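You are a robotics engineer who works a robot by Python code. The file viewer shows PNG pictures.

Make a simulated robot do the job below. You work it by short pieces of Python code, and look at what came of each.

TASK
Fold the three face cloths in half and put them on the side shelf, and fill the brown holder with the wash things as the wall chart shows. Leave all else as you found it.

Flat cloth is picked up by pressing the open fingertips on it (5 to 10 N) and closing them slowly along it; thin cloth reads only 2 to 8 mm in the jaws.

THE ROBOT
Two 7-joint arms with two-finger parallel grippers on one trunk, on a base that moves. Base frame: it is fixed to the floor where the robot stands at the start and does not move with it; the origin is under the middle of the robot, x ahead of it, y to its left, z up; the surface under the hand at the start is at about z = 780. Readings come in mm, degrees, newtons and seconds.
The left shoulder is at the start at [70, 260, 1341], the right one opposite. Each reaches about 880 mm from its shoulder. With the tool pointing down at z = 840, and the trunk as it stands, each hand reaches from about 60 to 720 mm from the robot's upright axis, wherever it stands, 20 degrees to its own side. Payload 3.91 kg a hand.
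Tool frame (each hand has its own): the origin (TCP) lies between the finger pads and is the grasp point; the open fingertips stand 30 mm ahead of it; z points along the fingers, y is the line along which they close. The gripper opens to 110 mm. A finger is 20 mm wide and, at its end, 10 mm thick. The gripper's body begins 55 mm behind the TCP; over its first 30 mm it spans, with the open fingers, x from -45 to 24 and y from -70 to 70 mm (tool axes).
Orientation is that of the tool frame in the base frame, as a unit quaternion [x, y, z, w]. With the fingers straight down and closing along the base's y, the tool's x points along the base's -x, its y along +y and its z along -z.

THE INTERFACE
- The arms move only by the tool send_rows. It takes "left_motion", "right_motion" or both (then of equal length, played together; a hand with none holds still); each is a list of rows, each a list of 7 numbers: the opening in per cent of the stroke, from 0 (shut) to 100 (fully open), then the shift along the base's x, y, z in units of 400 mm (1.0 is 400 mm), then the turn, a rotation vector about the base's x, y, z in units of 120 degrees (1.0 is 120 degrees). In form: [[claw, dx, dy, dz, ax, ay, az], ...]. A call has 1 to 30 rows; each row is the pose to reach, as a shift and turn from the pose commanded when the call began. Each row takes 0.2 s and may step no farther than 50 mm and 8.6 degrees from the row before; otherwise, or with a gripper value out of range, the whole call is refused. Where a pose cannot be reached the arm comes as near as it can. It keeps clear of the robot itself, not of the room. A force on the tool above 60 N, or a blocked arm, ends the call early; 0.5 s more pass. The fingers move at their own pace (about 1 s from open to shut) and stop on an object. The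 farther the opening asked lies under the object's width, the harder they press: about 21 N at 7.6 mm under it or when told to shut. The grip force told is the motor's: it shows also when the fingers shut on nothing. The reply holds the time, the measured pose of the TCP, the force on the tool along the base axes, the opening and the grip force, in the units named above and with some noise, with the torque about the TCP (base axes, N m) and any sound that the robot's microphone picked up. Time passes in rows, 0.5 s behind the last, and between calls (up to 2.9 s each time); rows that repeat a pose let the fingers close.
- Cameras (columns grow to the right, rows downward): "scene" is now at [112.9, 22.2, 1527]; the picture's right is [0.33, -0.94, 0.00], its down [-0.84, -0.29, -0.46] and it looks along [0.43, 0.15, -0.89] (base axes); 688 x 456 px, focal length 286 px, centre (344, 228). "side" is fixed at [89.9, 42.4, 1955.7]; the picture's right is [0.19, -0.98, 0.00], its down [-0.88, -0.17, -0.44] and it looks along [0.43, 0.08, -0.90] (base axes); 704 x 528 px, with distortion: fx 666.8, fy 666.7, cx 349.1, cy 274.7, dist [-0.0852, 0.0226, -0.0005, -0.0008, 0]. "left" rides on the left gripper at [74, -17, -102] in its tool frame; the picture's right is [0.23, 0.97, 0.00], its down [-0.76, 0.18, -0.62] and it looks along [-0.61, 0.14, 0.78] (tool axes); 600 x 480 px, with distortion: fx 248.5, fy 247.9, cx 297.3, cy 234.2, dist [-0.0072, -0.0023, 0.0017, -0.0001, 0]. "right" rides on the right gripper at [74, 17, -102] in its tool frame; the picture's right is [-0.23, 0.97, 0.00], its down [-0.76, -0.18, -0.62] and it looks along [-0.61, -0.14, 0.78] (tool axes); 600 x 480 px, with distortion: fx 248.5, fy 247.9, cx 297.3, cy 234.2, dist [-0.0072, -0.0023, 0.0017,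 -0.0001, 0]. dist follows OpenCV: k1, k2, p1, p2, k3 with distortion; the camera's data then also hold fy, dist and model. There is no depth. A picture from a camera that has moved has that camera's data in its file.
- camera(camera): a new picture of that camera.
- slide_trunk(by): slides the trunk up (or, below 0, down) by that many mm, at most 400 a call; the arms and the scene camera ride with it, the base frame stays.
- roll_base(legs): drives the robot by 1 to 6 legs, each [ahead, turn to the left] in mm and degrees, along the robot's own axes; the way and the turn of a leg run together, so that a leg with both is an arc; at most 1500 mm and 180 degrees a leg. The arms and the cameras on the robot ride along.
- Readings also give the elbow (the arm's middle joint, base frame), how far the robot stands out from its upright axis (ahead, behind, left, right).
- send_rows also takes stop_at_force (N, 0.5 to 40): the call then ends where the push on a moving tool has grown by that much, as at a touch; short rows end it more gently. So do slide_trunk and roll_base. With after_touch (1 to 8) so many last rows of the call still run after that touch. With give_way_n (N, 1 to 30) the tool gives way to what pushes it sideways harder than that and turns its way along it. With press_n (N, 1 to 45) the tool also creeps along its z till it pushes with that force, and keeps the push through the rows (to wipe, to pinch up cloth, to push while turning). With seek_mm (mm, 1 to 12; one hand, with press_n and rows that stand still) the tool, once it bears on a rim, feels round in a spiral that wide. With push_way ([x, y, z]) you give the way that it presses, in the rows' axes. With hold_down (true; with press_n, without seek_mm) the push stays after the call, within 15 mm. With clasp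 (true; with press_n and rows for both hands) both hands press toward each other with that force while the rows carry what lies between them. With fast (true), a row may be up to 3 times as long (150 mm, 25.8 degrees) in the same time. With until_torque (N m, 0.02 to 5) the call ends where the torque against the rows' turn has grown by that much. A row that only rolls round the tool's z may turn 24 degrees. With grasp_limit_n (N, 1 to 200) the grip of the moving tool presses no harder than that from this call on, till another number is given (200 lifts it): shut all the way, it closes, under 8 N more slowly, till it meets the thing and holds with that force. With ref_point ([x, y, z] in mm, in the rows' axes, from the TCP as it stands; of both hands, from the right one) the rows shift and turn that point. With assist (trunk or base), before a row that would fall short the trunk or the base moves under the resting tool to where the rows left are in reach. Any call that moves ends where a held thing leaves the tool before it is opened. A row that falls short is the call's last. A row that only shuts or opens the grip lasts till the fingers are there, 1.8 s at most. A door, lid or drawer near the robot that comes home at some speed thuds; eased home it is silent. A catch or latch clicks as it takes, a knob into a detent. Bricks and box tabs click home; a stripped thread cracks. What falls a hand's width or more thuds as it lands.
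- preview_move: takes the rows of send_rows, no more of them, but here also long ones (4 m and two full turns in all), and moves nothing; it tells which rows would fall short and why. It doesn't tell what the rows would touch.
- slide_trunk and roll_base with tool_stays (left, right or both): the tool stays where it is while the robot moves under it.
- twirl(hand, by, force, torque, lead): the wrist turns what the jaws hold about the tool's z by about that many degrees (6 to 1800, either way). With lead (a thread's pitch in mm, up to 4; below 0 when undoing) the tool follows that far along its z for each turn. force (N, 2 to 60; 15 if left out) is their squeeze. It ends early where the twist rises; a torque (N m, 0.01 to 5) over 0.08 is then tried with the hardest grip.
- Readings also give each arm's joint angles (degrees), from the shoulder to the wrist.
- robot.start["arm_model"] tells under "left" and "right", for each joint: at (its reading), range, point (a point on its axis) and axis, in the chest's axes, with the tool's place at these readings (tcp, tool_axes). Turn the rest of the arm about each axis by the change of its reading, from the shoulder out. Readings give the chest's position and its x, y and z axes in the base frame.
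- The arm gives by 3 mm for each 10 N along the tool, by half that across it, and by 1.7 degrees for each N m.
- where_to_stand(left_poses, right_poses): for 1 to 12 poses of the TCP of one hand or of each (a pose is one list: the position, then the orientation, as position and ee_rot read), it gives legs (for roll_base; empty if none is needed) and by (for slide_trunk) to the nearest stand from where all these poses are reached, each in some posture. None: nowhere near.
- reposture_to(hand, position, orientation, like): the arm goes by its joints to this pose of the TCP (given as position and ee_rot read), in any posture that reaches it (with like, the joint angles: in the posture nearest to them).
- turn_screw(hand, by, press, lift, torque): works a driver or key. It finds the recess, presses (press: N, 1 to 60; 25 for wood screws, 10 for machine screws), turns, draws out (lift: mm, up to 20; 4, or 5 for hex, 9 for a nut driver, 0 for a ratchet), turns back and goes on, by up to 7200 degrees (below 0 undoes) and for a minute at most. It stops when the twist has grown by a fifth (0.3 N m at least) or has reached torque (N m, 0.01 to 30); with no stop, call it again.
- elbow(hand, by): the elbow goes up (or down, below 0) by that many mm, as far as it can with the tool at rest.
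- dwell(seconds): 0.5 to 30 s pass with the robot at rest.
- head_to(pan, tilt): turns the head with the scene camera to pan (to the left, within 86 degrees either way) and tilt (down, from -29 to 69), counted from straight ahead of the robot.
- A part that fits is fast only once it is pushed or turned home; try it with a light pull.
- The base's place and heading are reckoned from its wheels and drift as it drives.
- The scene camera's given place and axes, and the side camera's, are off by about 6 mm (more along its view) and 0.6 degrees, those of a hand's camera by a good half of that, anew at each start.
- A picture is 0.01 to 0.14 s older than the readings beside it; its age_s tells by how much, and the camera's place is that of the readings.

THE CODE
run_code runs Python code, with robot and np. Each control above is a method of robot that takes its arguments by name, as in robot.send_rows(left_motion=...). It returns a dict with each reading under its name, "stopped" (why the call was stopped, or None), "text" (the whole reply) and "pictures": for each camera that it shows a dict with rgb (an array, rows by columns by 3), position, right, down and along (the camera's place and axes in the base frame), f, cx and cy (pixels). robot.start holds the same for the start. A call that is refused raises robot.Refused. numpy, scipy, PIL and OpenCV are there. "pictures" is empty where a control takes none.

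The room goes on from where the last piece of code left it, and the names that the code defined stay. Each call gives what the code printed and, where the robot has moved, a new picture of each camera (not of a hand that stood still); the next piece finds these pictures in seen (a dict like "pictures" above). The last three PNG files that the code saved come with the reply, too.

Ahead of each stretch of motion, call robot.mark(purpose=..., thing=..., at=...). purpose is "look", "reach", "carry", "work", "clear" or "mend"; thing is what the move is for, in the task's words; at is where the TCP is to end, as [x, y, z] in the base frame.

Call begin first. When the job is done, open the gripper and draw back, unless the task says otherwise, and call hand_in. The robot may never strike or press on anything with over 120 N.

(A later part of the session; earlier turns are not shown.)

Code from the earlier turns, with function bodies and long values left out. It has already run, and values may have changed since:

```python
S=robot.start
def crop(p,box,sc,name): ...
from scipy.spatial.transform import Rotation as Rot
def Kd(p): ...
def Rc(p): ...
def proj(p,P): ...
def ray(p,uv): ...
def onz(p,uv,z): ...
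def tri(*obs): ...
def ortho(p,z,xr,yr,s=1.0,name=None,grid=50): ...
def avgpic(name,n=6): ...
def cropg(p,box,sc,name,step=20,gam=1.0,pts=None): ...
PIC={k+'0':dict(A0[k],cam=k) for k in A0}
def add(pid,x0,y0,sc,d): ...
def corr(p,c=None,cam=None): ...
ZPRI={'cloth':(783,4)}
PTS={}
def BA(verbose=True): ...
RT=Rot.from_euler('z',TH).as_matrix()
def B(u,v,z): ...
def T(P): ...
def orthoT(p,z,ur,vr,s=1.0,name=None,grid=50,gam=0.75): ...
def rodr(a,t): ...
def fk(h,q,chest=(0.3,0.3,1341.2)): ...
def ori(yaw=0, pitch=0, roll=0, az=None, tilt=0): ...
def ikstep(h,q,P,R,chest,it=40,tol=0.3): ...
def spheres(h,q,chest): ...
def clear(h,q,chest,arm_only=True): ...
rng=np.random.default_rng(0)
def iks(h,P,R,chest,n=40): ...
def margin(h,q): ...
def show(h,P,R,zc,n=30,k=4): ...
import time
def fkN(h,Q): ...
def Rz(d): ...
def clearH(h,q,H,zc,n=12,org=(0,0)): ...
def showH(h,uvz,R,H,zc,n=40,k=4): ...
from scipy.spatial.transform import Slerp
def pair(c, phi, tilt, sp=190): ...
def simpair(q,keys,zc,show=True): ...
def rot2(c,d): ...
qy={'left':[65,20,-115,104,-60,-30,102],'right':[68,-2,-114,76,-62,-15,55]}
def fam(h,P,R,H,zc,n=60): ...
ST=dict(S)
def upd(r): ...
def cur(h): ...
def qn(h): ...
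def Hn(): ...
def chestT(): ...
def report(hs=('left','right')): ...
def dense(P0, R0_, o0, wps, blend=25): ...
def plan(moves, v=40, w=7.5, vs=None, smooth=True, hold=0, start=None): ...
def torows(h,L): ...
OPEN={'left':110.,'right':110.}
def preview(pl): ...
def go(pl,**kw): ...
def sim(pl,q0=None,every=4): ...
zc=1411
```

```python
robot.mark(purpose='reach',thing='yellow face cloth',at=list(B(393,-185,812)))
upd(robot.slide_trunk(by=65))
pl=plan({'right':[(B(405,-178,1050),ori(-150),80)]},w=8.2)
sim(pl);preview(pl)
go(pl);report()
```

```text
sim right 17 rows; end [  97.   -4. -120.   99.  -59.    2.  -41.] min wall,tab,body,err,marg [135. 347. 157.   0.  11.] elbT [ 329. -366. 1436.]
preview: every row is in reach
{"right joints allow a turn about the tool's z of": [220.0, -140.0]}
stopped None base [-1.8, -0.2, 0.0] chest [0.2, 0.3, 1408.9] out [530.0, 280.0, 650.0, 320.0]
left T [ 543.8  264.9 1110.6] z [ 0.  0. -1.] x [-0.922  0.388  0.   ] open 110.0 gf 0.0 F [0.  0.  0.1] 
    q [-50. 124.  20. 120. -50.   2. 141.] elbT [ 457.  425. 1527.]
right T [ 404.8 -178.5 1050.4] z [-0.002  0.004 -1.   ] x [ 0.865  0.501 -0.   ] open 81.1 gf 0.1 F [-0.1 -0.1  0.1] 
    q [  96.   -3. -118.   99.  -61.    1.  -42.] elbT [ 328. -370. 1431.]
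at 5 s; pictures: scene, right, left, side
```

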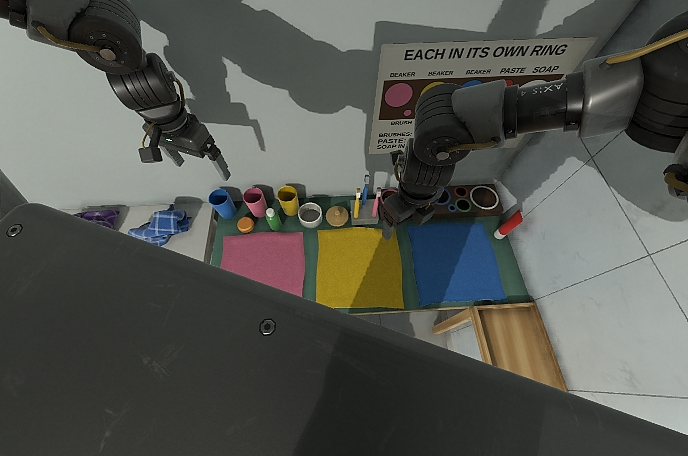

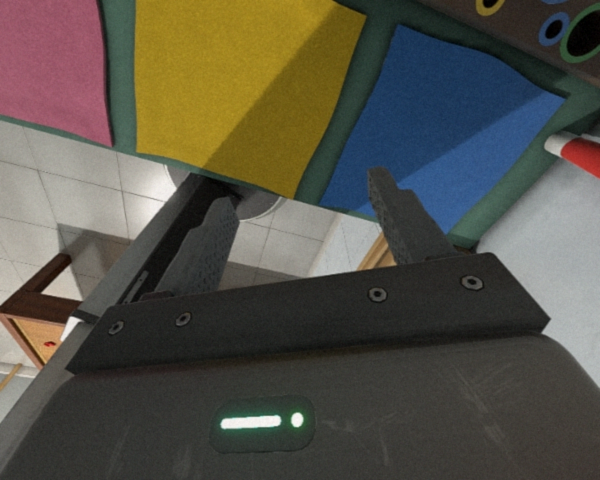

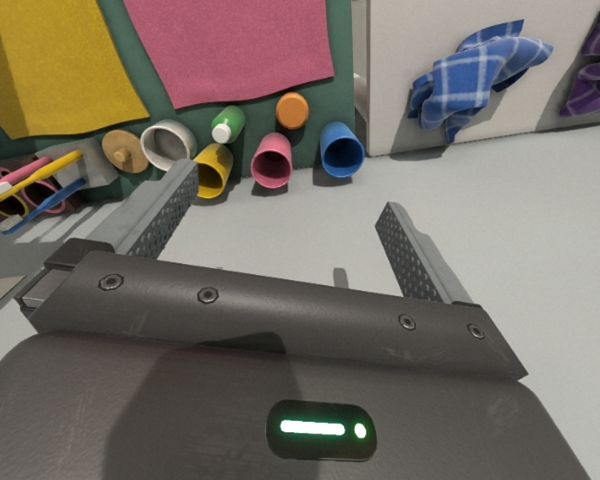

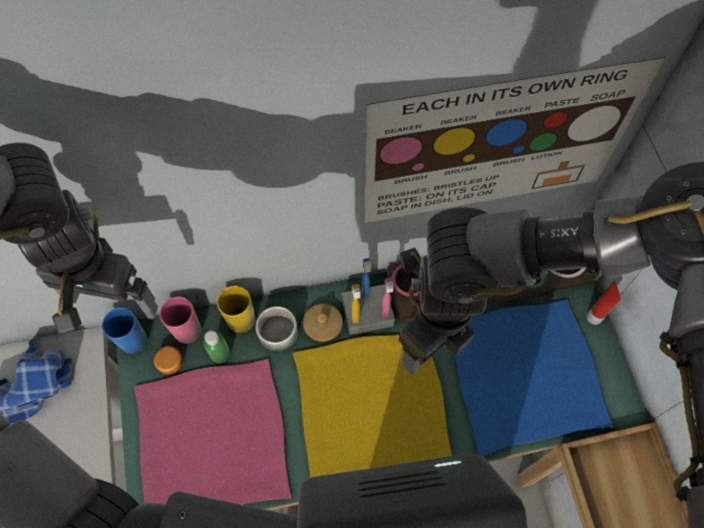

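```python
def snap(tag,cams,n=4):
    for k in cams: PIC[k+tag]=dict(avgpic(k,n),cam=k)
snap('1',['right','left','scene','side'])
def pp(pid): return proj(corr(PIC[pid]),list(PTS.values()))
cropg(PIC['right1'],(90,0,600,290),3,'a.png',gam=0.7,pts=pp('right1'));
cropg(PIC['left1'],(0,40,400,260),4,'b.png',gam=0.8,pts=pp('left1'));
cropg(PIC['scene1'],(320,160,580,400),5,'c.png',gam=0.7,pts=pp('scene1'));
```

```text
at 5 s; pictures: a.png, b.png, c.png
```

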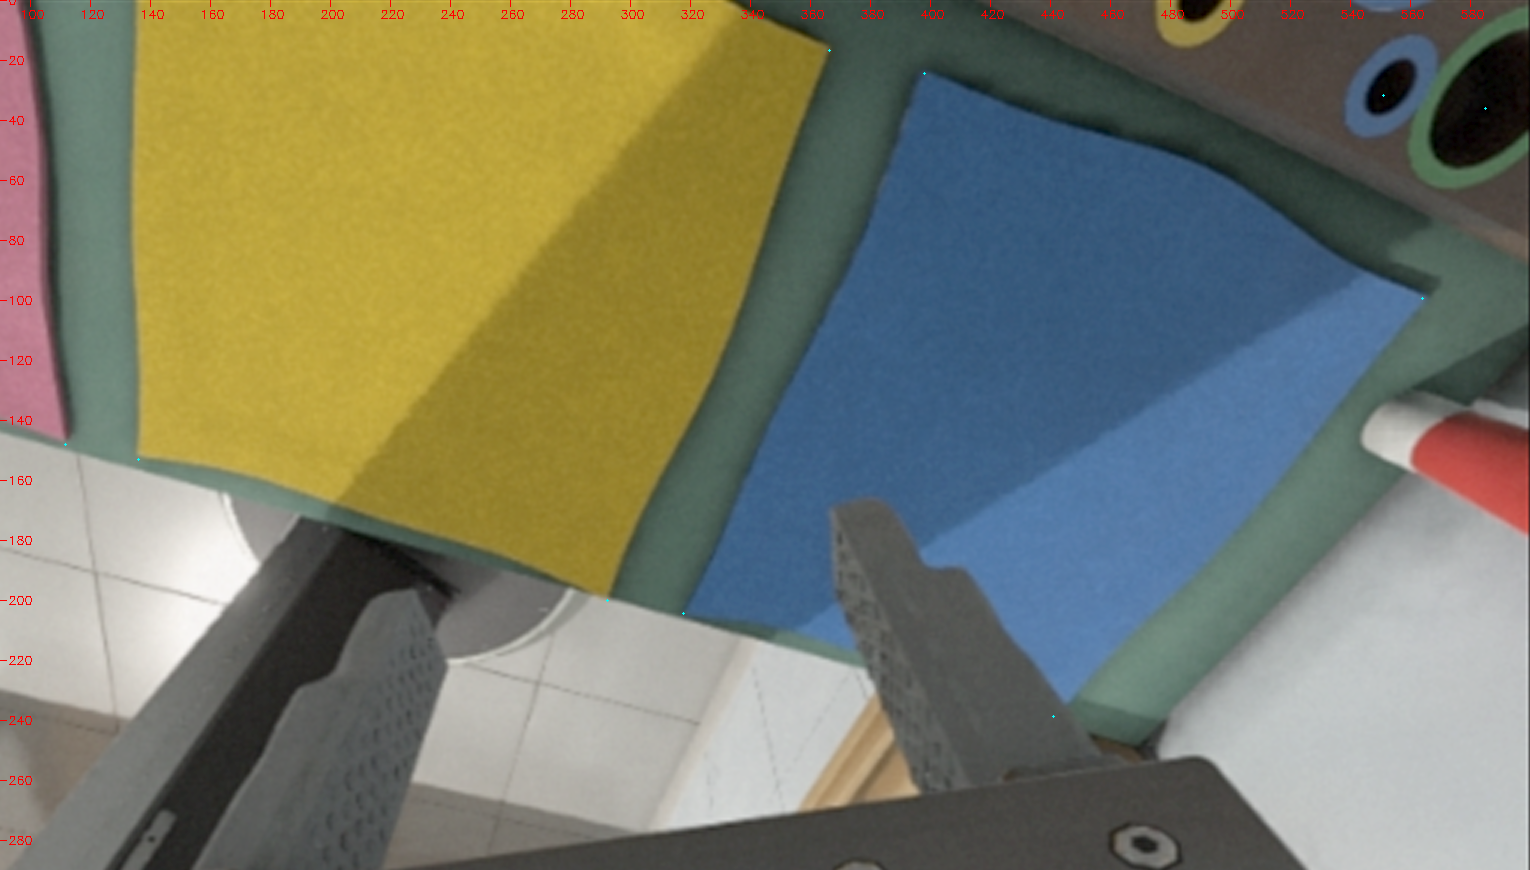

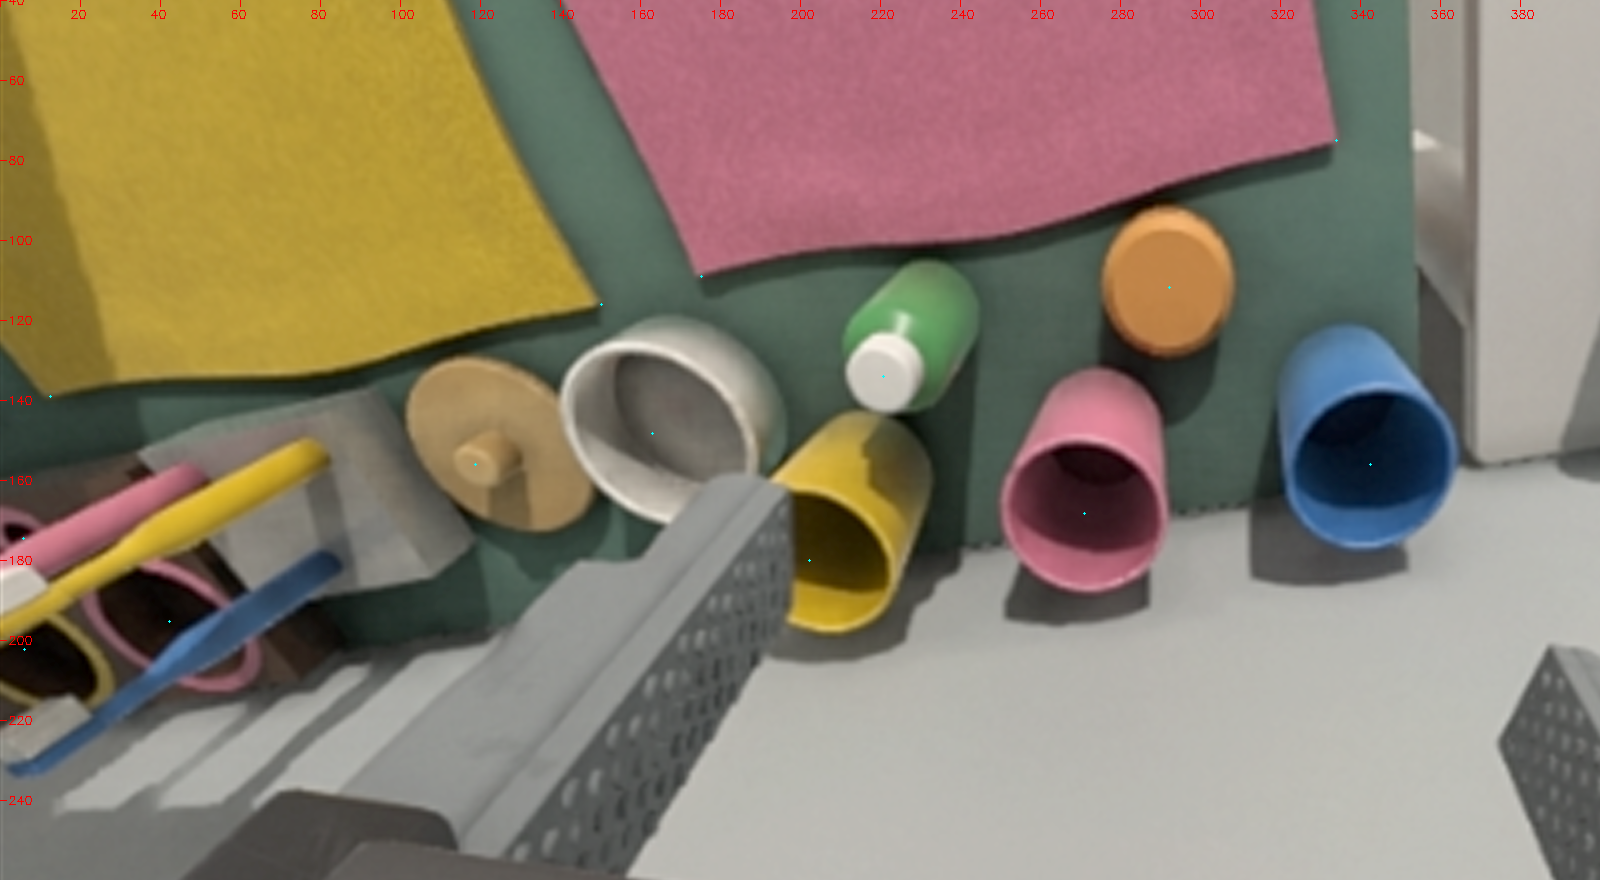

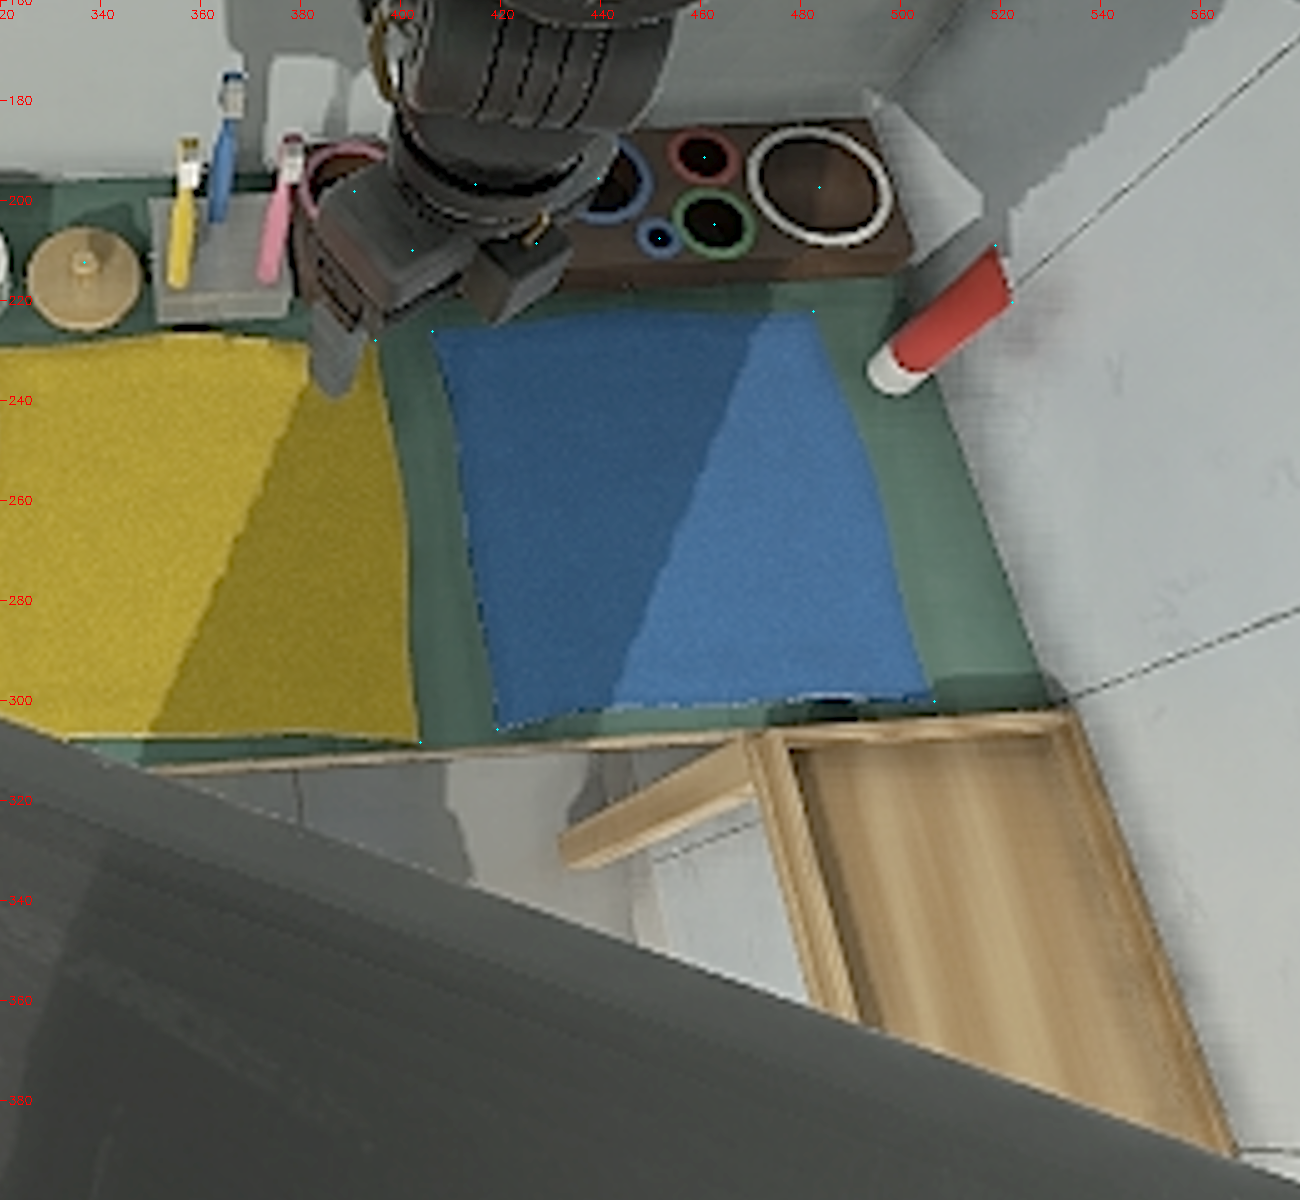

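```python
add('right1',90,0,3,dict(yTR=(829,47),bTL=(926,71),bTR=(1430,296),yBL=(139,457),yBR=(610,598),bBL=(685,612),pBR=(68,441),rbs=(1391,86)))
add('left1',0,40,4,dict(pTL=(1336,141),pTR=(699,276),yTL=(601,304),yTR=(49,396),knob=(473,464),soap=(1168,287),lot=(883,376),kb=(1370,464),kp=(1084,512),rp=(167,624)))
add('scene1',320,160,5,dict(bTL=(432,332),bTR=(813,312),bBL=(498,731),bBR=(936,701),yBR=(419,743),rbs=(659,238),rg=(714,223),rr=(704,156),rw=(819,186),tube1=(996,245),tube2=(1012,300)))
ZPRI['cloth']=(783,10)
BA()
for n in PTS: print(n,T(PTS[n]),end='; ')
def mid(a,b): return (T(PTS[a])+T(PTS[b]))/2
ml,mr=mid('yTL','yBL'),mid('yTR','yBR');cy=(ml+mr)/2;phy=np.degrees(np.arctan2(*(ml-mr)[1::-1]))-90;print('\n',cy,phy)
pp_=pair([cy[0]+1,cy[1]-1,880],phy,0)
pl=plan({'right':[(*pp_['right'],56)]},w=8.2);sim(pl);preview(pl)
qt,e=ikstep('left',[42,23,-89,100,-64,-41,80],*pp_['left'],chestT()[0]);print(qt,e)
for t in np.linspace(0,1,9):
    q=qn('left')*(1-t)+qt*t;p,R,pts,_=fk('left',q,chestT()[0]);print('  ',T(p).round(),np.round(clearH('left',q,-22.8,1409,n=16)))
```

```text
scene [ 1.17  1.84 -4.34 -0.01 -0.36  0.25]
side [-0.99 -0.51  2.83 -0.14  0.37  0.02]
left [ 0.63  1.39  2.9  -0.03 -0.17 -0.21]
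right [-0.16  0.12 -0.1  -0.06  0.39  0.54]
rms 0.3855946301551617 [('scene0', 'bBR', array([0.4, 1.1]))]
bBL [ 271.3 -253.4  783.1]; bBR [ 271.5 -505.1  784. ]; bTL [ 524.4 -257.6  783.7]; bTR [ 525.2 -508.8  783.6]; dish [570.6  49.7 823.4]; kb [609.1 319.  876.1]; knob [572.5 -36.  812. ]; kp [609.8 217.6 876.1]; ky [610.7 113.6 876.1]; lot [553.5 162.4 871.6]; pBR [272.   76.  783.2]; pTL [522.9 325.  783.4]; pTR [525.8  75.7 784.8]; rb [ 614.1 -375.7  816.7]; rbs [ 566.6 -404.7  816.7]; rg [ 575.  -442.8  816.7]; rp [ 613.5 -214.4  816.8]; rps [ 566.2 -244.7  816.7]; rr [ 626.6 -449.7  816.7]; rw [ 599.3 -519.   816.7]; ry [ 613.9 -293.9  816.7]; rys [ 567.2 -325.   816.7]; soap [558.  256.7 800.1]; tube1 [ 494.2 -545.5  913.7]; tube2 [ 459.7 -544.7  910.6]; yBL [274.6  41.3 783.8]; yBR [ 266.6 -209.1  782.9]; yTL [529.   30.5 782.7]; yTR [ 519.8 -219.9  783.5]; 
 [397.5 -89.3 783.2] -1.9684470760042956
sim right 16 rows; end [  66.   -1. -111.   76.  -65.  -18.   56.] min wall,tab,body,err,marg [128. 177. 170.   0.  19.] elbT [ 291. -370. 1248.]
preview: every row is in reach
[ 49.9  25.  -88.1 100.9 -80.4 -38.3  92.7] 0.0028342288514483513
   [ 544.  265. 1111.] [ 48. 358. 299.]
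   [ 538.  358. 1097.] [ 64. 343. 323.]
   [ 502.  407. 1051.] [ 92. 297. 341.]
   [458. 401. 987.] [116. 233. 330.]
   [421. 345. 924.] [128. 165. 298.]
   [396. 259. 879.] [128. 116. 263.]
   [383. 164. 859.] [125.  94. 224.]
   [384.  77. 861.] [128. 100. 200.]
   [402.   5. 880.] [114. 127. 199.]
at 5 s; pictures: scene, side
```

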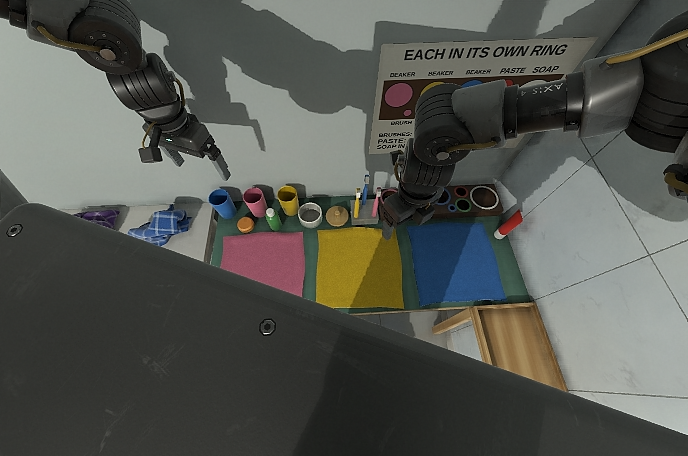

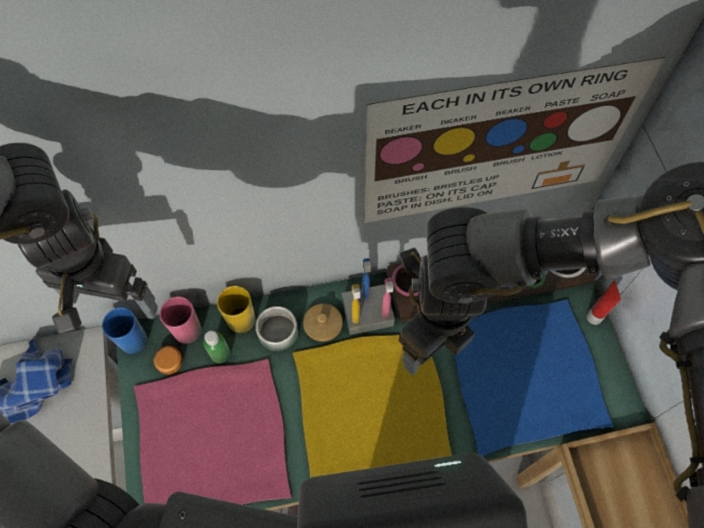

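```python
def simhand(h,q,keys,zc):
    w=np.array([1e9,1e9,1e9,0,1e9]);qs=[]
    for a,b in zip(keys[:-1],keys[1:]):
        a=np.array(a,float);b=np.array(b,float);n=int(max(np.linalg.norm((b-a)[:3])/35,np.abs((b-a)[3:]).max()/7,1))+1
        for t in np.linspace(0,1,n+1)[1:]:
            k=a+(b-a)*t;H=k[5];M=Rz(-H)@RT.T;P,R=pair(k[:3],k[3],k[4])[h]
            if len(keys[0])>6: zc=k[6]
            if abs(b[5]-a[5])>1e-6: e=0
            else: q,e=ikstep(h,q,M@P,M@R,(0,0,zc),it=10,tol=1)
            c=clearH(h,q,H,zc);w=np.array([min(w[0],c[0]),min(w[1],c[1]),min(w[2],c[2]),max(w[3],e),min(w[4],margin(h,q))])
        qs.append(q)
    return qs,w
def score(w): return min(w[0]/4,w[1]/2,w[2]/4,w[4])-max(w[3]-1,0)*3
zc=1409
def famlist(h,P,R,H,zc,n=50,step=25):
    M=Rz(-H)@RT.T;L=iks(h,M@P,M@R,(0,0,zc),n);L.sort(key=lambda q:q[2]);o=[]
    for q in L:
        if margin(h,q)>5 and (not o or np.abs(q-o[-1]).max()>step/2): o.append(q)
    return o
k0=[398,-90,812,-2,0,-22.8];p0=pair(k0[:3],k0[3],k0[4])
F={h:famlist(h,*p0[h],-22.8,zc) for h in p0}
for h in F: print(h,[q.round() for q in F[h]])
res=[];t0=time.time()
while time.time()-t0<50:
    Hs=rng.choice([-66,-72,-78,-84]);xr=rng.uniform(400,500);yr=rng.uniform(-40,60);ph=rng.uniform(-25,20);tl=rng.uniform(0,35);ts=rng.choice([25,30,35,40])
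    c1=list(Rz(-22.8)@[xr,yr,955]);
    keys=[k0,[398,-90,880,-2,0,-22.8],c1+[ph-22.8,tl,-22.8],rot2(c1,Hs+22.8)+[ph+Hs,tl,Hs],[110,-520,935,-90,ts,Hs],[110,-436,815,-90,38,Hs]]
    best={}
    for h in F:
        L=[(score(w),i,w,qs) for i,q in enumerate(F[h]) if q[2]<-45 for qs,w in [simhand(h,q,keys,zc)]];best[h]=max(L,key=lambda a:a[0])
    res.append((min(best[h][0] for h in best),np.array([Hs,xr,yr,ph,tl,ts]),best))
res.sort(key=lambda a:-a[0]);print(len(res))
for s,par,b in res[:6]:
    print(round(s,1),par)
    for h in b: print('    ',h,F[h][b[h][1]].round(),b[h][2].round(),b[h][3][-2].round(),b[h][3][-1].round())
```

```text
left [array([  67.,   14., -133.,   92.,  -42.,  -24.,   98.]), array([  57.,   20., -114.,   91.,  -54.,  -31.,   88.]), array([ 49.,  23., -98.,  89., -63., -37.,  80.]), array([ 39.,  24., -81.,  88., -70., -44.,  73.]), array([ 31.,  23., -66.,  86., -77., -51.,  66.]), array([   2.,   -1.,  -32.,   88.,   71.,  -90., -108.]), array([  0.,   0., -31.,  90.,  55., -91., -93.]), array([ -1.,   1., -28.,  92.,  41., -91., -81.]), array([ -4.,   1., -15.,  94., -15., -91., -40.]), array([ -3.,   0., -11.,  93., -29., -91., -29.]), array([  0.,  -1.,  -6.,  90., -56., -91.,  -7.]), array([  4.,  -0.,  -5.,  86., -77., -90.,  13.])]
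right [array([  69.,  -11., -140.,   66.,  -41.,   -2.,   65.]), array([  65.,   -7., -128.,   64.,  -49.,   -9.,   56.]), array([  59.,   -4., -114.,   62.,  -57.,  -17.,   46.]), array([ 51.,  -1., -93.,  58., -65., -31.,  32.]), array([ 44.,  -0., -78.,  57., -68., -43.,  22.]), array([ 39.,  -0., -65.,  56., -70., -53.,  14.]), array([ 24.,  -4., -36.,  61., -57., -78., -20.]), array([  13.,  -12.,  -35.,   68.,   29.,  -85., -103.]), array([ 13., -10., -34.,  70.,  15., -86., -91.]), array([ 22.,  -5., -34.,  63., -54., -80., -25.]), array([  13.,  -16.,  -32.,   64.,   48.,  -82., -124.]), array([ 14.,  -8., -31.,  70., -15., -86., -64.]), array([  14.,  -18.,  -31.,   63.,   52.,  -80., -128.])]
307
7.7 [-78.  409.1  59.4 -20.2   8.5  35. ]
     left [  57.   20. -114.   91.  -54.  -31.   88.] [ 33.  83. 188.   1.  13.] [  70.   18. -113.   93.  -37.  -49.   47.] [  59.   15. -134.   87.   -2.  -56.   34.]
     right [  65.   -7. -128.   64.  -49.   -9.   56.] [ 31.  83. 139.   0.   8.] [  77.    1. -126.   93.  -66.  -49.  110.] [  59.   -6. -136.   80.  -58.  -60.  110.]
6.5 [-84.  473.2  38.3 -23.3  17.   30. ]
     left [  57.   20. -114.   91.  -54.  -31.   88.] [ 36.  83. 189.   1.  11.] [  71.   24. -113.   97.  -44.  -47.   55.] [  59.   19. -136.   91.    2.  -60.   37.]
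     right [  65.   -7. -128.   64.  -49.   -9.   56.] [ 26.  83. 132.   0.   7.] [  77.   -2. -123.   87.  -60.  -41.   97.] [  59.  -10. -135.   76.  -52.  -59.  100.]
5.6 [-78.  403.    8.  -16.3  22.3  30. ]
     left [  57.   20. -114.   91.  -54.  -31.   88.] [ 54.  83. 183.   1.  12.] [  72.   16. -113.   91.  -43.  -43.   52.] [  60.   14. -135.   87.   -2.  -56.   36.]
     right [  65.   -7. -128.   64.  -49.   -9.   56.] [ 33.  83. 120.   0.   6.] [  82.   -1. -132.   93.  -58.  -39.  110.] [  61.  -10. -141.   79.  -58.  -56.  117.]
5.4 [-78.  424.3  45.4 -19.   15.8  30. ]
     left [  57.   20. -114.   91.  -54.  -31.   88.] [ 34.  83. 188.   1.  13.] [  71.   17. -112.   91.  -43.  -43.   51.] [  59.   15. -134.   87.   -2.  -56.   35.]
     right [  59.   -4. -114.   62.  -57.  -17.   46.] [ 31.  83. 139.   0.   5.] [  77.    3. -124.   92.  -63.  -43.  105.] [  59.   -6. -134.   80.  -58.  -61.  109.]
5.1 [-78.  461.3  19.2  -6.2  32.   30. ]
     left [  57.   20. -114.   91.  -54.  -31.   88.] [ 55.  83. 187.   0.   9.] [  75.   15. -118.   91.  -41.  -42.   55.] [  61.   13. -138.   87.   -3.  -56.   40.]
     right [  65.   -7. -128.   64.  -49.   -9.   56.] [ 21.  83. 139.   0.   7.] [  76.    4. -122.   92.  -64.  -44.  103.] [  58.   -5. -133.   80.  -57.  -62.  107.]
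4.9 [-84.  448.7  38.3 -14.2  17.1  25. ]
     left [  57.   20. -114.   91.  -54.  -31.   88.] [ 38.  83. 189.   1.  10.] [  73.   22. -112.   95.  -49.  -40.   58.] [  59.   19. -137.   91.    2.  -60.   37.]
     right [  65.   -7. -128.   64.  -49.   -9.   56.] [ 20.  83. 132.   0.  10.] [  77.   -1. -121.   85.  -60.  -36.   93.] [  59.   -9. -134.   76.  -52.  -59.   99.]
at 5 s; pictures: none, as the robot has not moved
```

```python
def clearH(h,q,H,zc,n=12,org=(0,0)):
    c,r=spheres(h,q,(0,0,zc)); r=r.copy(); r[3:5]=52
    t=c@Rz(H).T+np.array([org[0],org[1],0])
    wall=min((657-t[:n,0]-r[:n]).min(),(t[:n,1]+573-r[:n]).min())
    tab=(t[:n,2]-r[:n]-800).min()
    d=c-np.array([0,0,zc]); lo=np.array([-130,-170,-200]);hi=np.array([135,170,90])
    body=(np.linalg.norm(d-np.clip(d,lo,hi),axis=1)-r)[2:].min()
    col=(np.linalg.norm(d[:,:2]-np.clip(d[:,:2],[-120,-80],[80,80]),axis=1)-r)[2:].min()
    return wall,tab,min(body,col)
def score(w): return min(w[0]/4,w[1]/2,w[2]/2.5,w[4])-max(w[3]-1,0)*3
res=[];t0=time.time()
while time.time()-t0<80:
    Hs=rng.choice([-60,-66,-72,-78,-84]);xr=rng.uniform(400,540);yr=rng.uniform(-60,60);ph=rng.uniform(-25,25);tl=rng.uniform(0,40);ts=rng.choice([25,30,35,40])
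    c1=list(Rz(-22.8)@[xr,yr,945]);
    keys=[k0,[398,-90,880,-2,tl*0.4,-22.8],c1+[ph-22.8,tl,-22.8],rot2(c1,Hs+22.8)+[ph+Hs,tl,Hs],[110,-520,935,-90,ts,Hs],[110,-436,815,-90,38,Hs]]
    best={}
    for h in F:
        L=[(score(w),i,w,qs) for i,q in enumerate(F[h]) if q[2]>-45 and abs(q[4])<60 for qs,w in [simhand(h,q,keys,zc)]];best[h]=max(L,key=lambda a:a[0])
    res.append((min(best[h][0] for h in best),np.array([Hs,xr,yr,ph,tl,ts]),best))
res.sort(key=lambda a:-a[0]);print(len(res))
for s,par,b in res[:6]:
    print(round(s,1),par)
    for h in b: print('    ',h,F[h][b[h][1]].round(),b[h][2].round(),b[h][3][-2].round(),b[h][3][-1].round())
```

```text
417
19.6 [-72.  510.5 -54.5 -19.7  32.3  35. ]
     left [ -4.   1. -15.  94. -15. -91. -40.] [92. 83. 99.  0. 21.] [ 25.   9. -46.  89. -18. -68. -40.] [ 20.  17. -70.  83.  10. -50. -43.]
     right [ 22.  -5. -34.  63. -54. -80. -25.] [81. 83. 63.  0. 20.] [ 27.  21. -55. 102. -39. -89.  20.] [  42.   18. -106.   89.  -19.  -81.   48.]
19.4 [-78.  493.3 -24.1  -7.3  32.5  35. ]
     left [ -4.   1. -15.  94. -15. -91. -40.] [ 92.  83. 105.   1.  21.] [ 24.  16. -46.  94. -23. -69. -30.] [ 21.  23. -75.  87.  13. -53. -35.]
     right [ 22.  -5. -34.  63. -54. -80. -25.] [78. 83. 63.  0. 20.] [ 31.  17. -61.  97. -34. -86.  16.] [  42.   13. -107.   85.  -12.  -78.   37.]
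19.3 [-78.  490.4  29.1  -8.5  30.4  40. ]
     left [ -4.   1. -15.  94. -15. -91. -40.] [102.  83. 103.   1.  20.] [ 24.  19. -53.  96.  -7. -65. -37.] [ 18.  22. -71.  87.  14. -52. -40.]
     right [ 22.  -5. -34.  63. -54. -80. -25.] [90. 83. 62.  0. 19.] [ 39.  19. -75.  97. -33. -86.  27.] [  43.   13. -107.   85.  -17.  -78.   43.]
19.2 [-84.  456.8 -57.  -10.8  30.1  40. ]
     left [ -4.   1. -15.  94. -15. -91. -40.] [102.  83. 103.   0.  20.] [ 26.  28. -58. 101. -10. -66. -24.] [ 22.  29. -80.  91.  18. -55. -29.]
     right [ 22.  -5. -34.  63. -54. -80. -25.] [87. 83. 62.  0. 19.] [ 44.  12. -80.  91. -41. -82.  35.] [  45.    7. -110.   80.  -21.  -74.   45.]
19.1 [-72.  419.5 -36.3   3.9  29.5  40. ]
     left [ -4.   1. -15.  94. -15. -91. -40.] [102.  83. 102.   0.  20.] [ 39.  18. -72.  90. -19. -61. -13.] [ 34.  20. -91.  83.   6. -52. -18.]
     right [ 22.  -5. -34.  63. -54. -80. -25.] [82. 83. 61.  0. 19.] [ 35.  24. -69. 102. -40. -89.  34.] [  42.   17. -106.   89.  -25.  -81.   54.]
19.1 [-66.  419.   22.7   2.7  31.9  40. ]
     left [ -4.   1. -15.  94. -15. -91. -40.] [102.  84. 104.   1.  21.] [ 42.  11. -74.  84. -21. -58. -15.] [ 35.  14. -92.  78.   2. -49. -19.]
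     right [ 22.  -5. -34.  63. -54. -80. -25.] [76. 83. 63.  1. 20.] [ 30.  30. -65. 107. -35. -91.  32.] [  40.   22. -104.   92.  -25.  -83.   57.]
at 5 s; pictures: none, as the robot has not moved
```

```python
def jpath(h,qt,n=9):
    c,Rch=chestT()
    for t in np.linspace(0,1,n):
        q=qn(h)*(1-t)+np.array(qt)*t;p,R,pts,_=fk(h,q,(0,0,0));print('  ',T(c+Rch@p).round(),np.array2string(T(Rch@R[:,2]),precision=2),np.round(clearH(h,q,Hn(),c[2],n=16,org=T(c)[:2])))
def ikw(h,like,P,R):
    c,Rch=chestT();return ikstep(h,like,Rch.T@(P-c),Rch.T@R,(0,0,0))
pp_=pair([cy[0]+1,cy[1]-1,875],phy,0)
QT={}
for h,like in(('right',[22,-5,-34,63,-54,-80,-25]),('left',[-4,1,-15,94,-15,-91,-40])):
    P,R=pp_[h];q,e=ikw(h,like,P-[0,0,60],R)
    for dz in(40,20,0): q,e=ikw(h,q,P-[0,0,dz],R)
    QT[h]=q;print(h,q.round(),e);jpath(h,q)
```

```text
right [  17.  -14.  -13.   73.  -69. -100.  -26.] 0.014341639559963702
   [ 405. -179. 1051.] [-0.  0. -1.] [139. 298. 194.]
   [ 431.  -86. 1054.] [ 0.15  0.21 -0.97] [141. 291. 190.]
   [ 459.  -21. 1075.] [ 0.3   0.36 -0.89] [129. 298. 179.]
   [ 491.    8. 1097.] [ 0.43  0.42 -0.8 ] [116. 306. 163.]
   [ 521.   -1. 1103.] [ 0.53  0.39 -0.76] [106. 305. 141.]
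   [ 539.  -38. 1081.] [ 0.56  0.28 -0.78] [110. 285. 113.]
   [ 529.  -91. 1028.] [ 0.48  0.16 -0.86] [107. 244.  81.]
   [ 483. -144.  954.] [ 0.29  0.05 -0.95] [128. 186.  54.]
   [ 395. -185.  875.] [ 0. -0. -1.] [185. 122.  38.]
left [  -4.   -3.  -11.  106.  -16. -103.  -43.] 0.0017308459679277266
   [ 544.  265. 1111.] [ 0. -0. -1.] [ 48. 358. 299.]
   [ 577.  307. 1094.] [ 0.24 -0.1  -0.96] [ 35. 340. 328.]
   [ 592.  348. 1066.] [ 0.44 -0.1  -0.89] [ 36. 302. 344.]
   [ 587.  373. 1023.] [ 0.56 -0.03 -0.83] [ 53. 248. 337.]
   [565. 371. 968.] [ 0.58  0.08 -0.81] [ 76. 186. 307.]
   [531. 331. 910.] [ 0.51  0.15 -0.85] [102. 128. 256.]
   [491. 250. 865.] [ 0.38  0.17 -0.91] [125.  90. 196.]
   [448. 136. 849.] [ 0.2   0.11 -0.97] [150.  85. 135.]
   [402.   5. 875.] [ 0. -0. -1.] [179. 122.  78.]
at 5 s; pictures: none, as the robot has not moved
```

```python
def back(h,like,poses):
    q=np.array(like,float)
    for (P0_,R0m),(P1,R1) in zip(poses[:-1],poses[1:]):
        sl=Slerp([0,1],Rot.from_matrix([R0m,R1]))
        for t in np.linspace(0,1,8): q,e=ikw(h,q,P0_+(P1-P0_)*t,sl(t).as_matrix())
    return q,e
g=pair([cy[0]+1,cy[1]-1,812],phy,0)
pr=pair([cy[0]-5,cy[1]-1,865],phy,12)
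q,e=back('right',[26,-3,-40,61,-58,-74,-12],[g['right'],pr['right']]);print(q.round(),e);jpath('right',q);QT['right']=q;PRE={'right':pr['right']}
for c_,tl in(([350,-60,900],15),([330,-60,920],20)):
    pr=pair(c_,phy,tl)
    q,e=back('left',[-4,1,-15,94,-15,-91,-40],[g['left'],pr['left']]);print(q.round(),e);jpath('left',q)
pl=plan({'left':[(B(430,270,1070),ori(-60),56)]});q1=sim(pl)['left']
pr=pair([cy[0]-5,cy[1]-1,875],phy,12)
q,e=back('left',[-4,1,-15,94,-15,-91,-40],[g['left'],pr['left']]);print(q.round(),e)
for t in np.linspace(0,1,9):
    qq=q1*(1-t)+q*t;p,R,pts,_=fk('left',qq,chestT()[0]);print('  ',T(p).round(),np.round(clearH('left',qq,-22.8,1409,n=16)))
```

```text
[ 19.   1. -37.  83. -67. -81.  -7.] 0.18031356885342936
   [ 405. -179. 1051.] [-0.  0. -1.] [139. 298. 194.]
   [ 416. -112. 1038.] [ 0.1   0.17 -0.98] [144. 278. 193.]
   [ 431.  -63. 1037.] [ 0.19  0.3  -0.93] [143. 266. 186.]
   [ 448.  -36. 1037.] [ 0.29  0.38 -0.88] [140. 256. 173.]
   [ 466.  -34. 1030.] [ 0.38  0.38 -0.84] [142. 243. 154.]
   [ 476.  -53. 1010.] [ 0.44  0.33 -0.84] [154. 222. 129.]
   [471. -90. 974.] [ 0.44  0.23 -0.87] [162. 191. 104.]
   [ 444. -136.  923.] [ 0.36  0.11 -0.93] [174. 150.  85.]
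   [ 389. -185.  865.] [ 0.21 -0.01 -0.98] [187. 102.  76.]
[ -6.  20. -38. 121. -14. -97. -13.] 0.029662243709717675
   [ 544.  265. 1111.] [ 0. -0. -1.] [ 48. 358. 299.]
   [ 555.  310. 1086.] [ 0.18 -0.07 -0.98] [ 52. 332. 324.]
   [ 550.  342. 1050.] [ 0.32 -0.08 -0.94] [ 68. 291. 338.]
   [ 531.  353. 1007.] [ 0.42 -0.06 -0.91] [ 93. 240. 325.]
   [504. 337. 960.] [ 0.47 -0.01 -0.88] [124. 188. 289.]
   [470. 293. 917.] [ 0.46  0.03 -0.89] [156. 142. 246.]
   [434. 223. 888.] [ 0.42  0.04 -0.91] [186. 114. 198.]
   [395. 133. 881.] [ 0.35  0.03 -0.94] [217. 110. 150.]
   [353.  35. 900.] [ 0.26 -0.01 -0.97] [251. 134. 105.]
[   1.   27.  -53.  126.  -18. -100.    5.] 0.02189684769723297
   [ 544.  265. 1111.] [ 0. -0. -1.] [ 48. 358. 299.]
   [ 550.  317. 1085.] [ 0.17 -0.04 -0.98] [ 57. 331. 323.]
   [ 538.  350. 1048.] [ 0.3  -0.04 -0.95] [ 78. 289. 334.]
   [ 514.  358. 1004.] [ 0.38 -0.02 -0.92] [109. 239. 317.]
   [482. 336. 958.] [ 0.43  0.01 -0.91] [142. 188. 278.]
   [447. 285. 919.] [ 0.43  0.03 -0.9 ] [176. 147. 229.]
   [411. 212. 897.] [ 0.41  0.03 -0.91] [208. 123. 177.]
   [373. 124. 896.] [ 0.38  0.02 -0.93] [241. 124. 130.]
   [333.  35. 920.] [ 0.34 -0.01 -0.94] [279. 149.  85.]
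sim left 6 rows; end [-56. 119.  16. 139. -47. -19. 113.] min wall,tab,body,err,marg [ 57. 367. 220.   0.   5.] elbT [ 453.  445. 1492.]
[ -3.  12. -31. 110. -12. -94. -25.] 0.009376011756054126
   [ 430.  270. 1070.] [135. 317. 220.]
   [ 466.  292. 1056.] [133. 297. 256.]
   [ 488.  315. 1034.] [127. 267. 278.]
   [ 495.  327. 1001.] [131. 226. 275.]
   [488. 319. 959.] [142. 179. 257.]
   [472. 282. 915.] [155. 135. 233.]
   [450. 213. 878.] [169. 102. 202.]
   [425. 117. 862.] [184.  93. 167.]
   [396.   5. 875.] [204. 112. 125.]
at 5 s; pictures: none, as the robot has not moved
```

```python
def repo(h,P,R,like):
    r=upd(robot.reposture_to(hand=h,position=list(map(float,P)),orientation=list(map(float,Rot.from_matrix(R).as_quat())),like=list(map(float,like))));return r
robot.mark(purpose='reach',thing='yellow face cloth',at=list(g['right'][0]))
repo('right',*PRE['right'],QT['right']);report(['right'])
pr=pair([350,-60,900],phy,15)
q,e=back('left',[-4,1,-15,94,-15,-91,-40],[g['left'],pr['left']])
robot.mark(purpose='reach',thing='yellow face cloth',at=list(g['left'][0]))
repo('left',*pr['left'],q);report()
```

```text
stopped None base [-1.8, -0.2, 0.0] chest [0.3, 0.4, 1406.3] out [490.0, 280.0, 650.0, 330.0]
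right T [ 389.6 -185.4  864.4] z [ 0.208 -0.011 -0.978] x [-0.031 -1.     0.004] open 81.1 gf 0.1 F [-0.2 -0.5  0.2] 
    q [ 19.   0. -36.  83. -68. -81.  -7.] elbT [ 107. -308. 1057.]
stopped None base [-1.8, -0.2, 0.0] chest [0.1, 0.5, 1405.6] out [490.0, 280.0, 450.0, 330.0]
left T [352.8  34.9 900.1] z [ 0.26  -0.01  -0.965] x [ 0.037  0.999 -0.001] open 110.0 gf 0.0 F [-0.2 -0.2  0.2] 
    q [ -6.  20. -38. 122. -14. -97. -13.] elbT [ 193.  323. 1044.]
right T [ 389.5 -185.   865. ] z [ 0.208 -0.008 -0.978] x [-0.031 -1.     0.002] open 81.1 gf 0.0 F [-0.1 -0.1 -0.1] 
    q [ 19.  -0. -36.  83. -68. -82.  -7.] elbT [ 107. -306. 1056.]
at 13 s; pictures: scene, right, left, side
```

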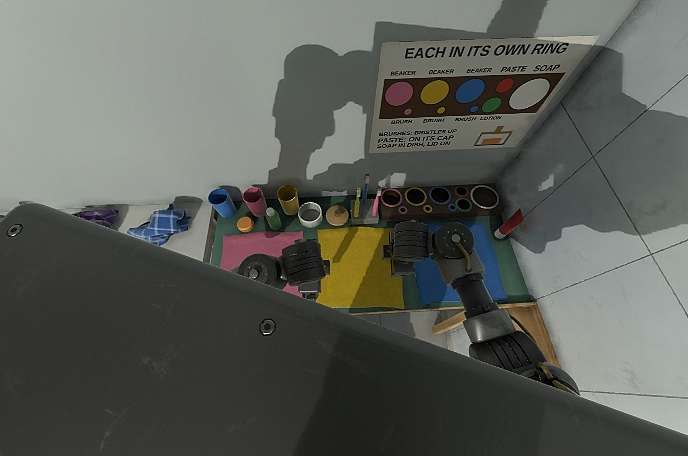

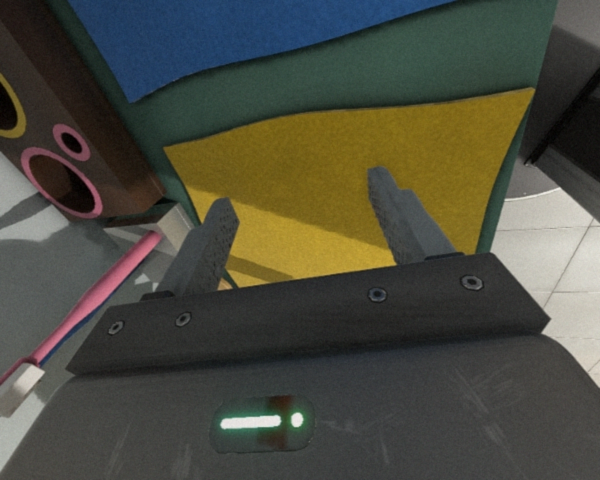

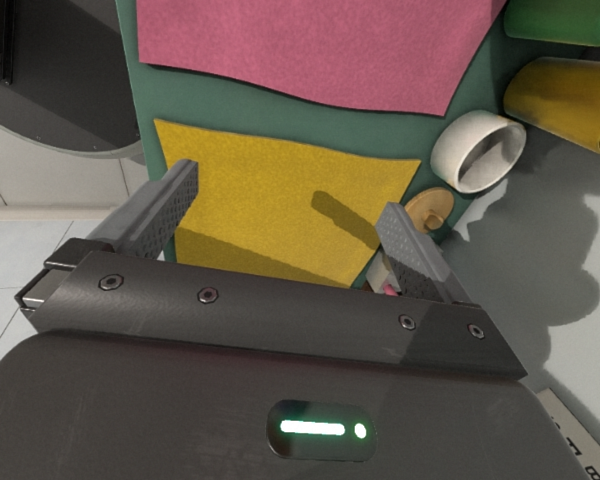

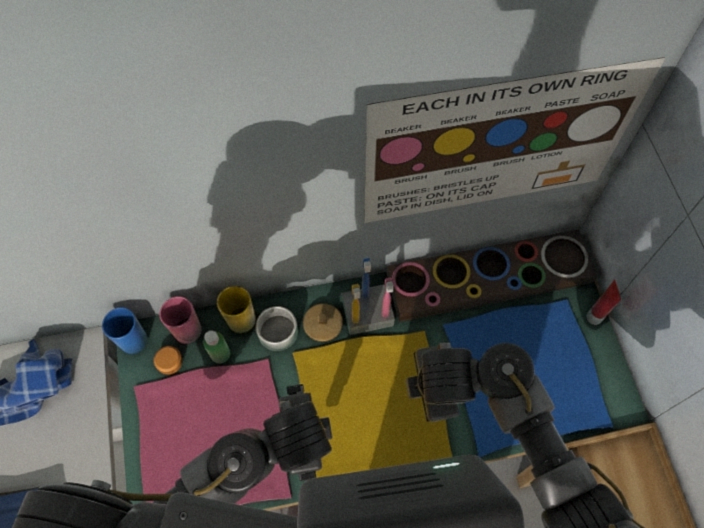

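```python
snap('2',['right','left','scene','side'])
cropg(PIC['right2'],(0,60,560,420),2.8,'a.png',gam=0.7,pts=pp('right2'));
cropg(PIC['left2'],(120,30,600,300),3.2,'b.png',gam=0.8,pts=pp('left2'));
cropg(PIC['side2'],(330,220,630,345),5,'c.png',gam=0.6,pts=pp('side2'));
```

```text
at 13 s; pictures: a.png, b.png, c.png
```

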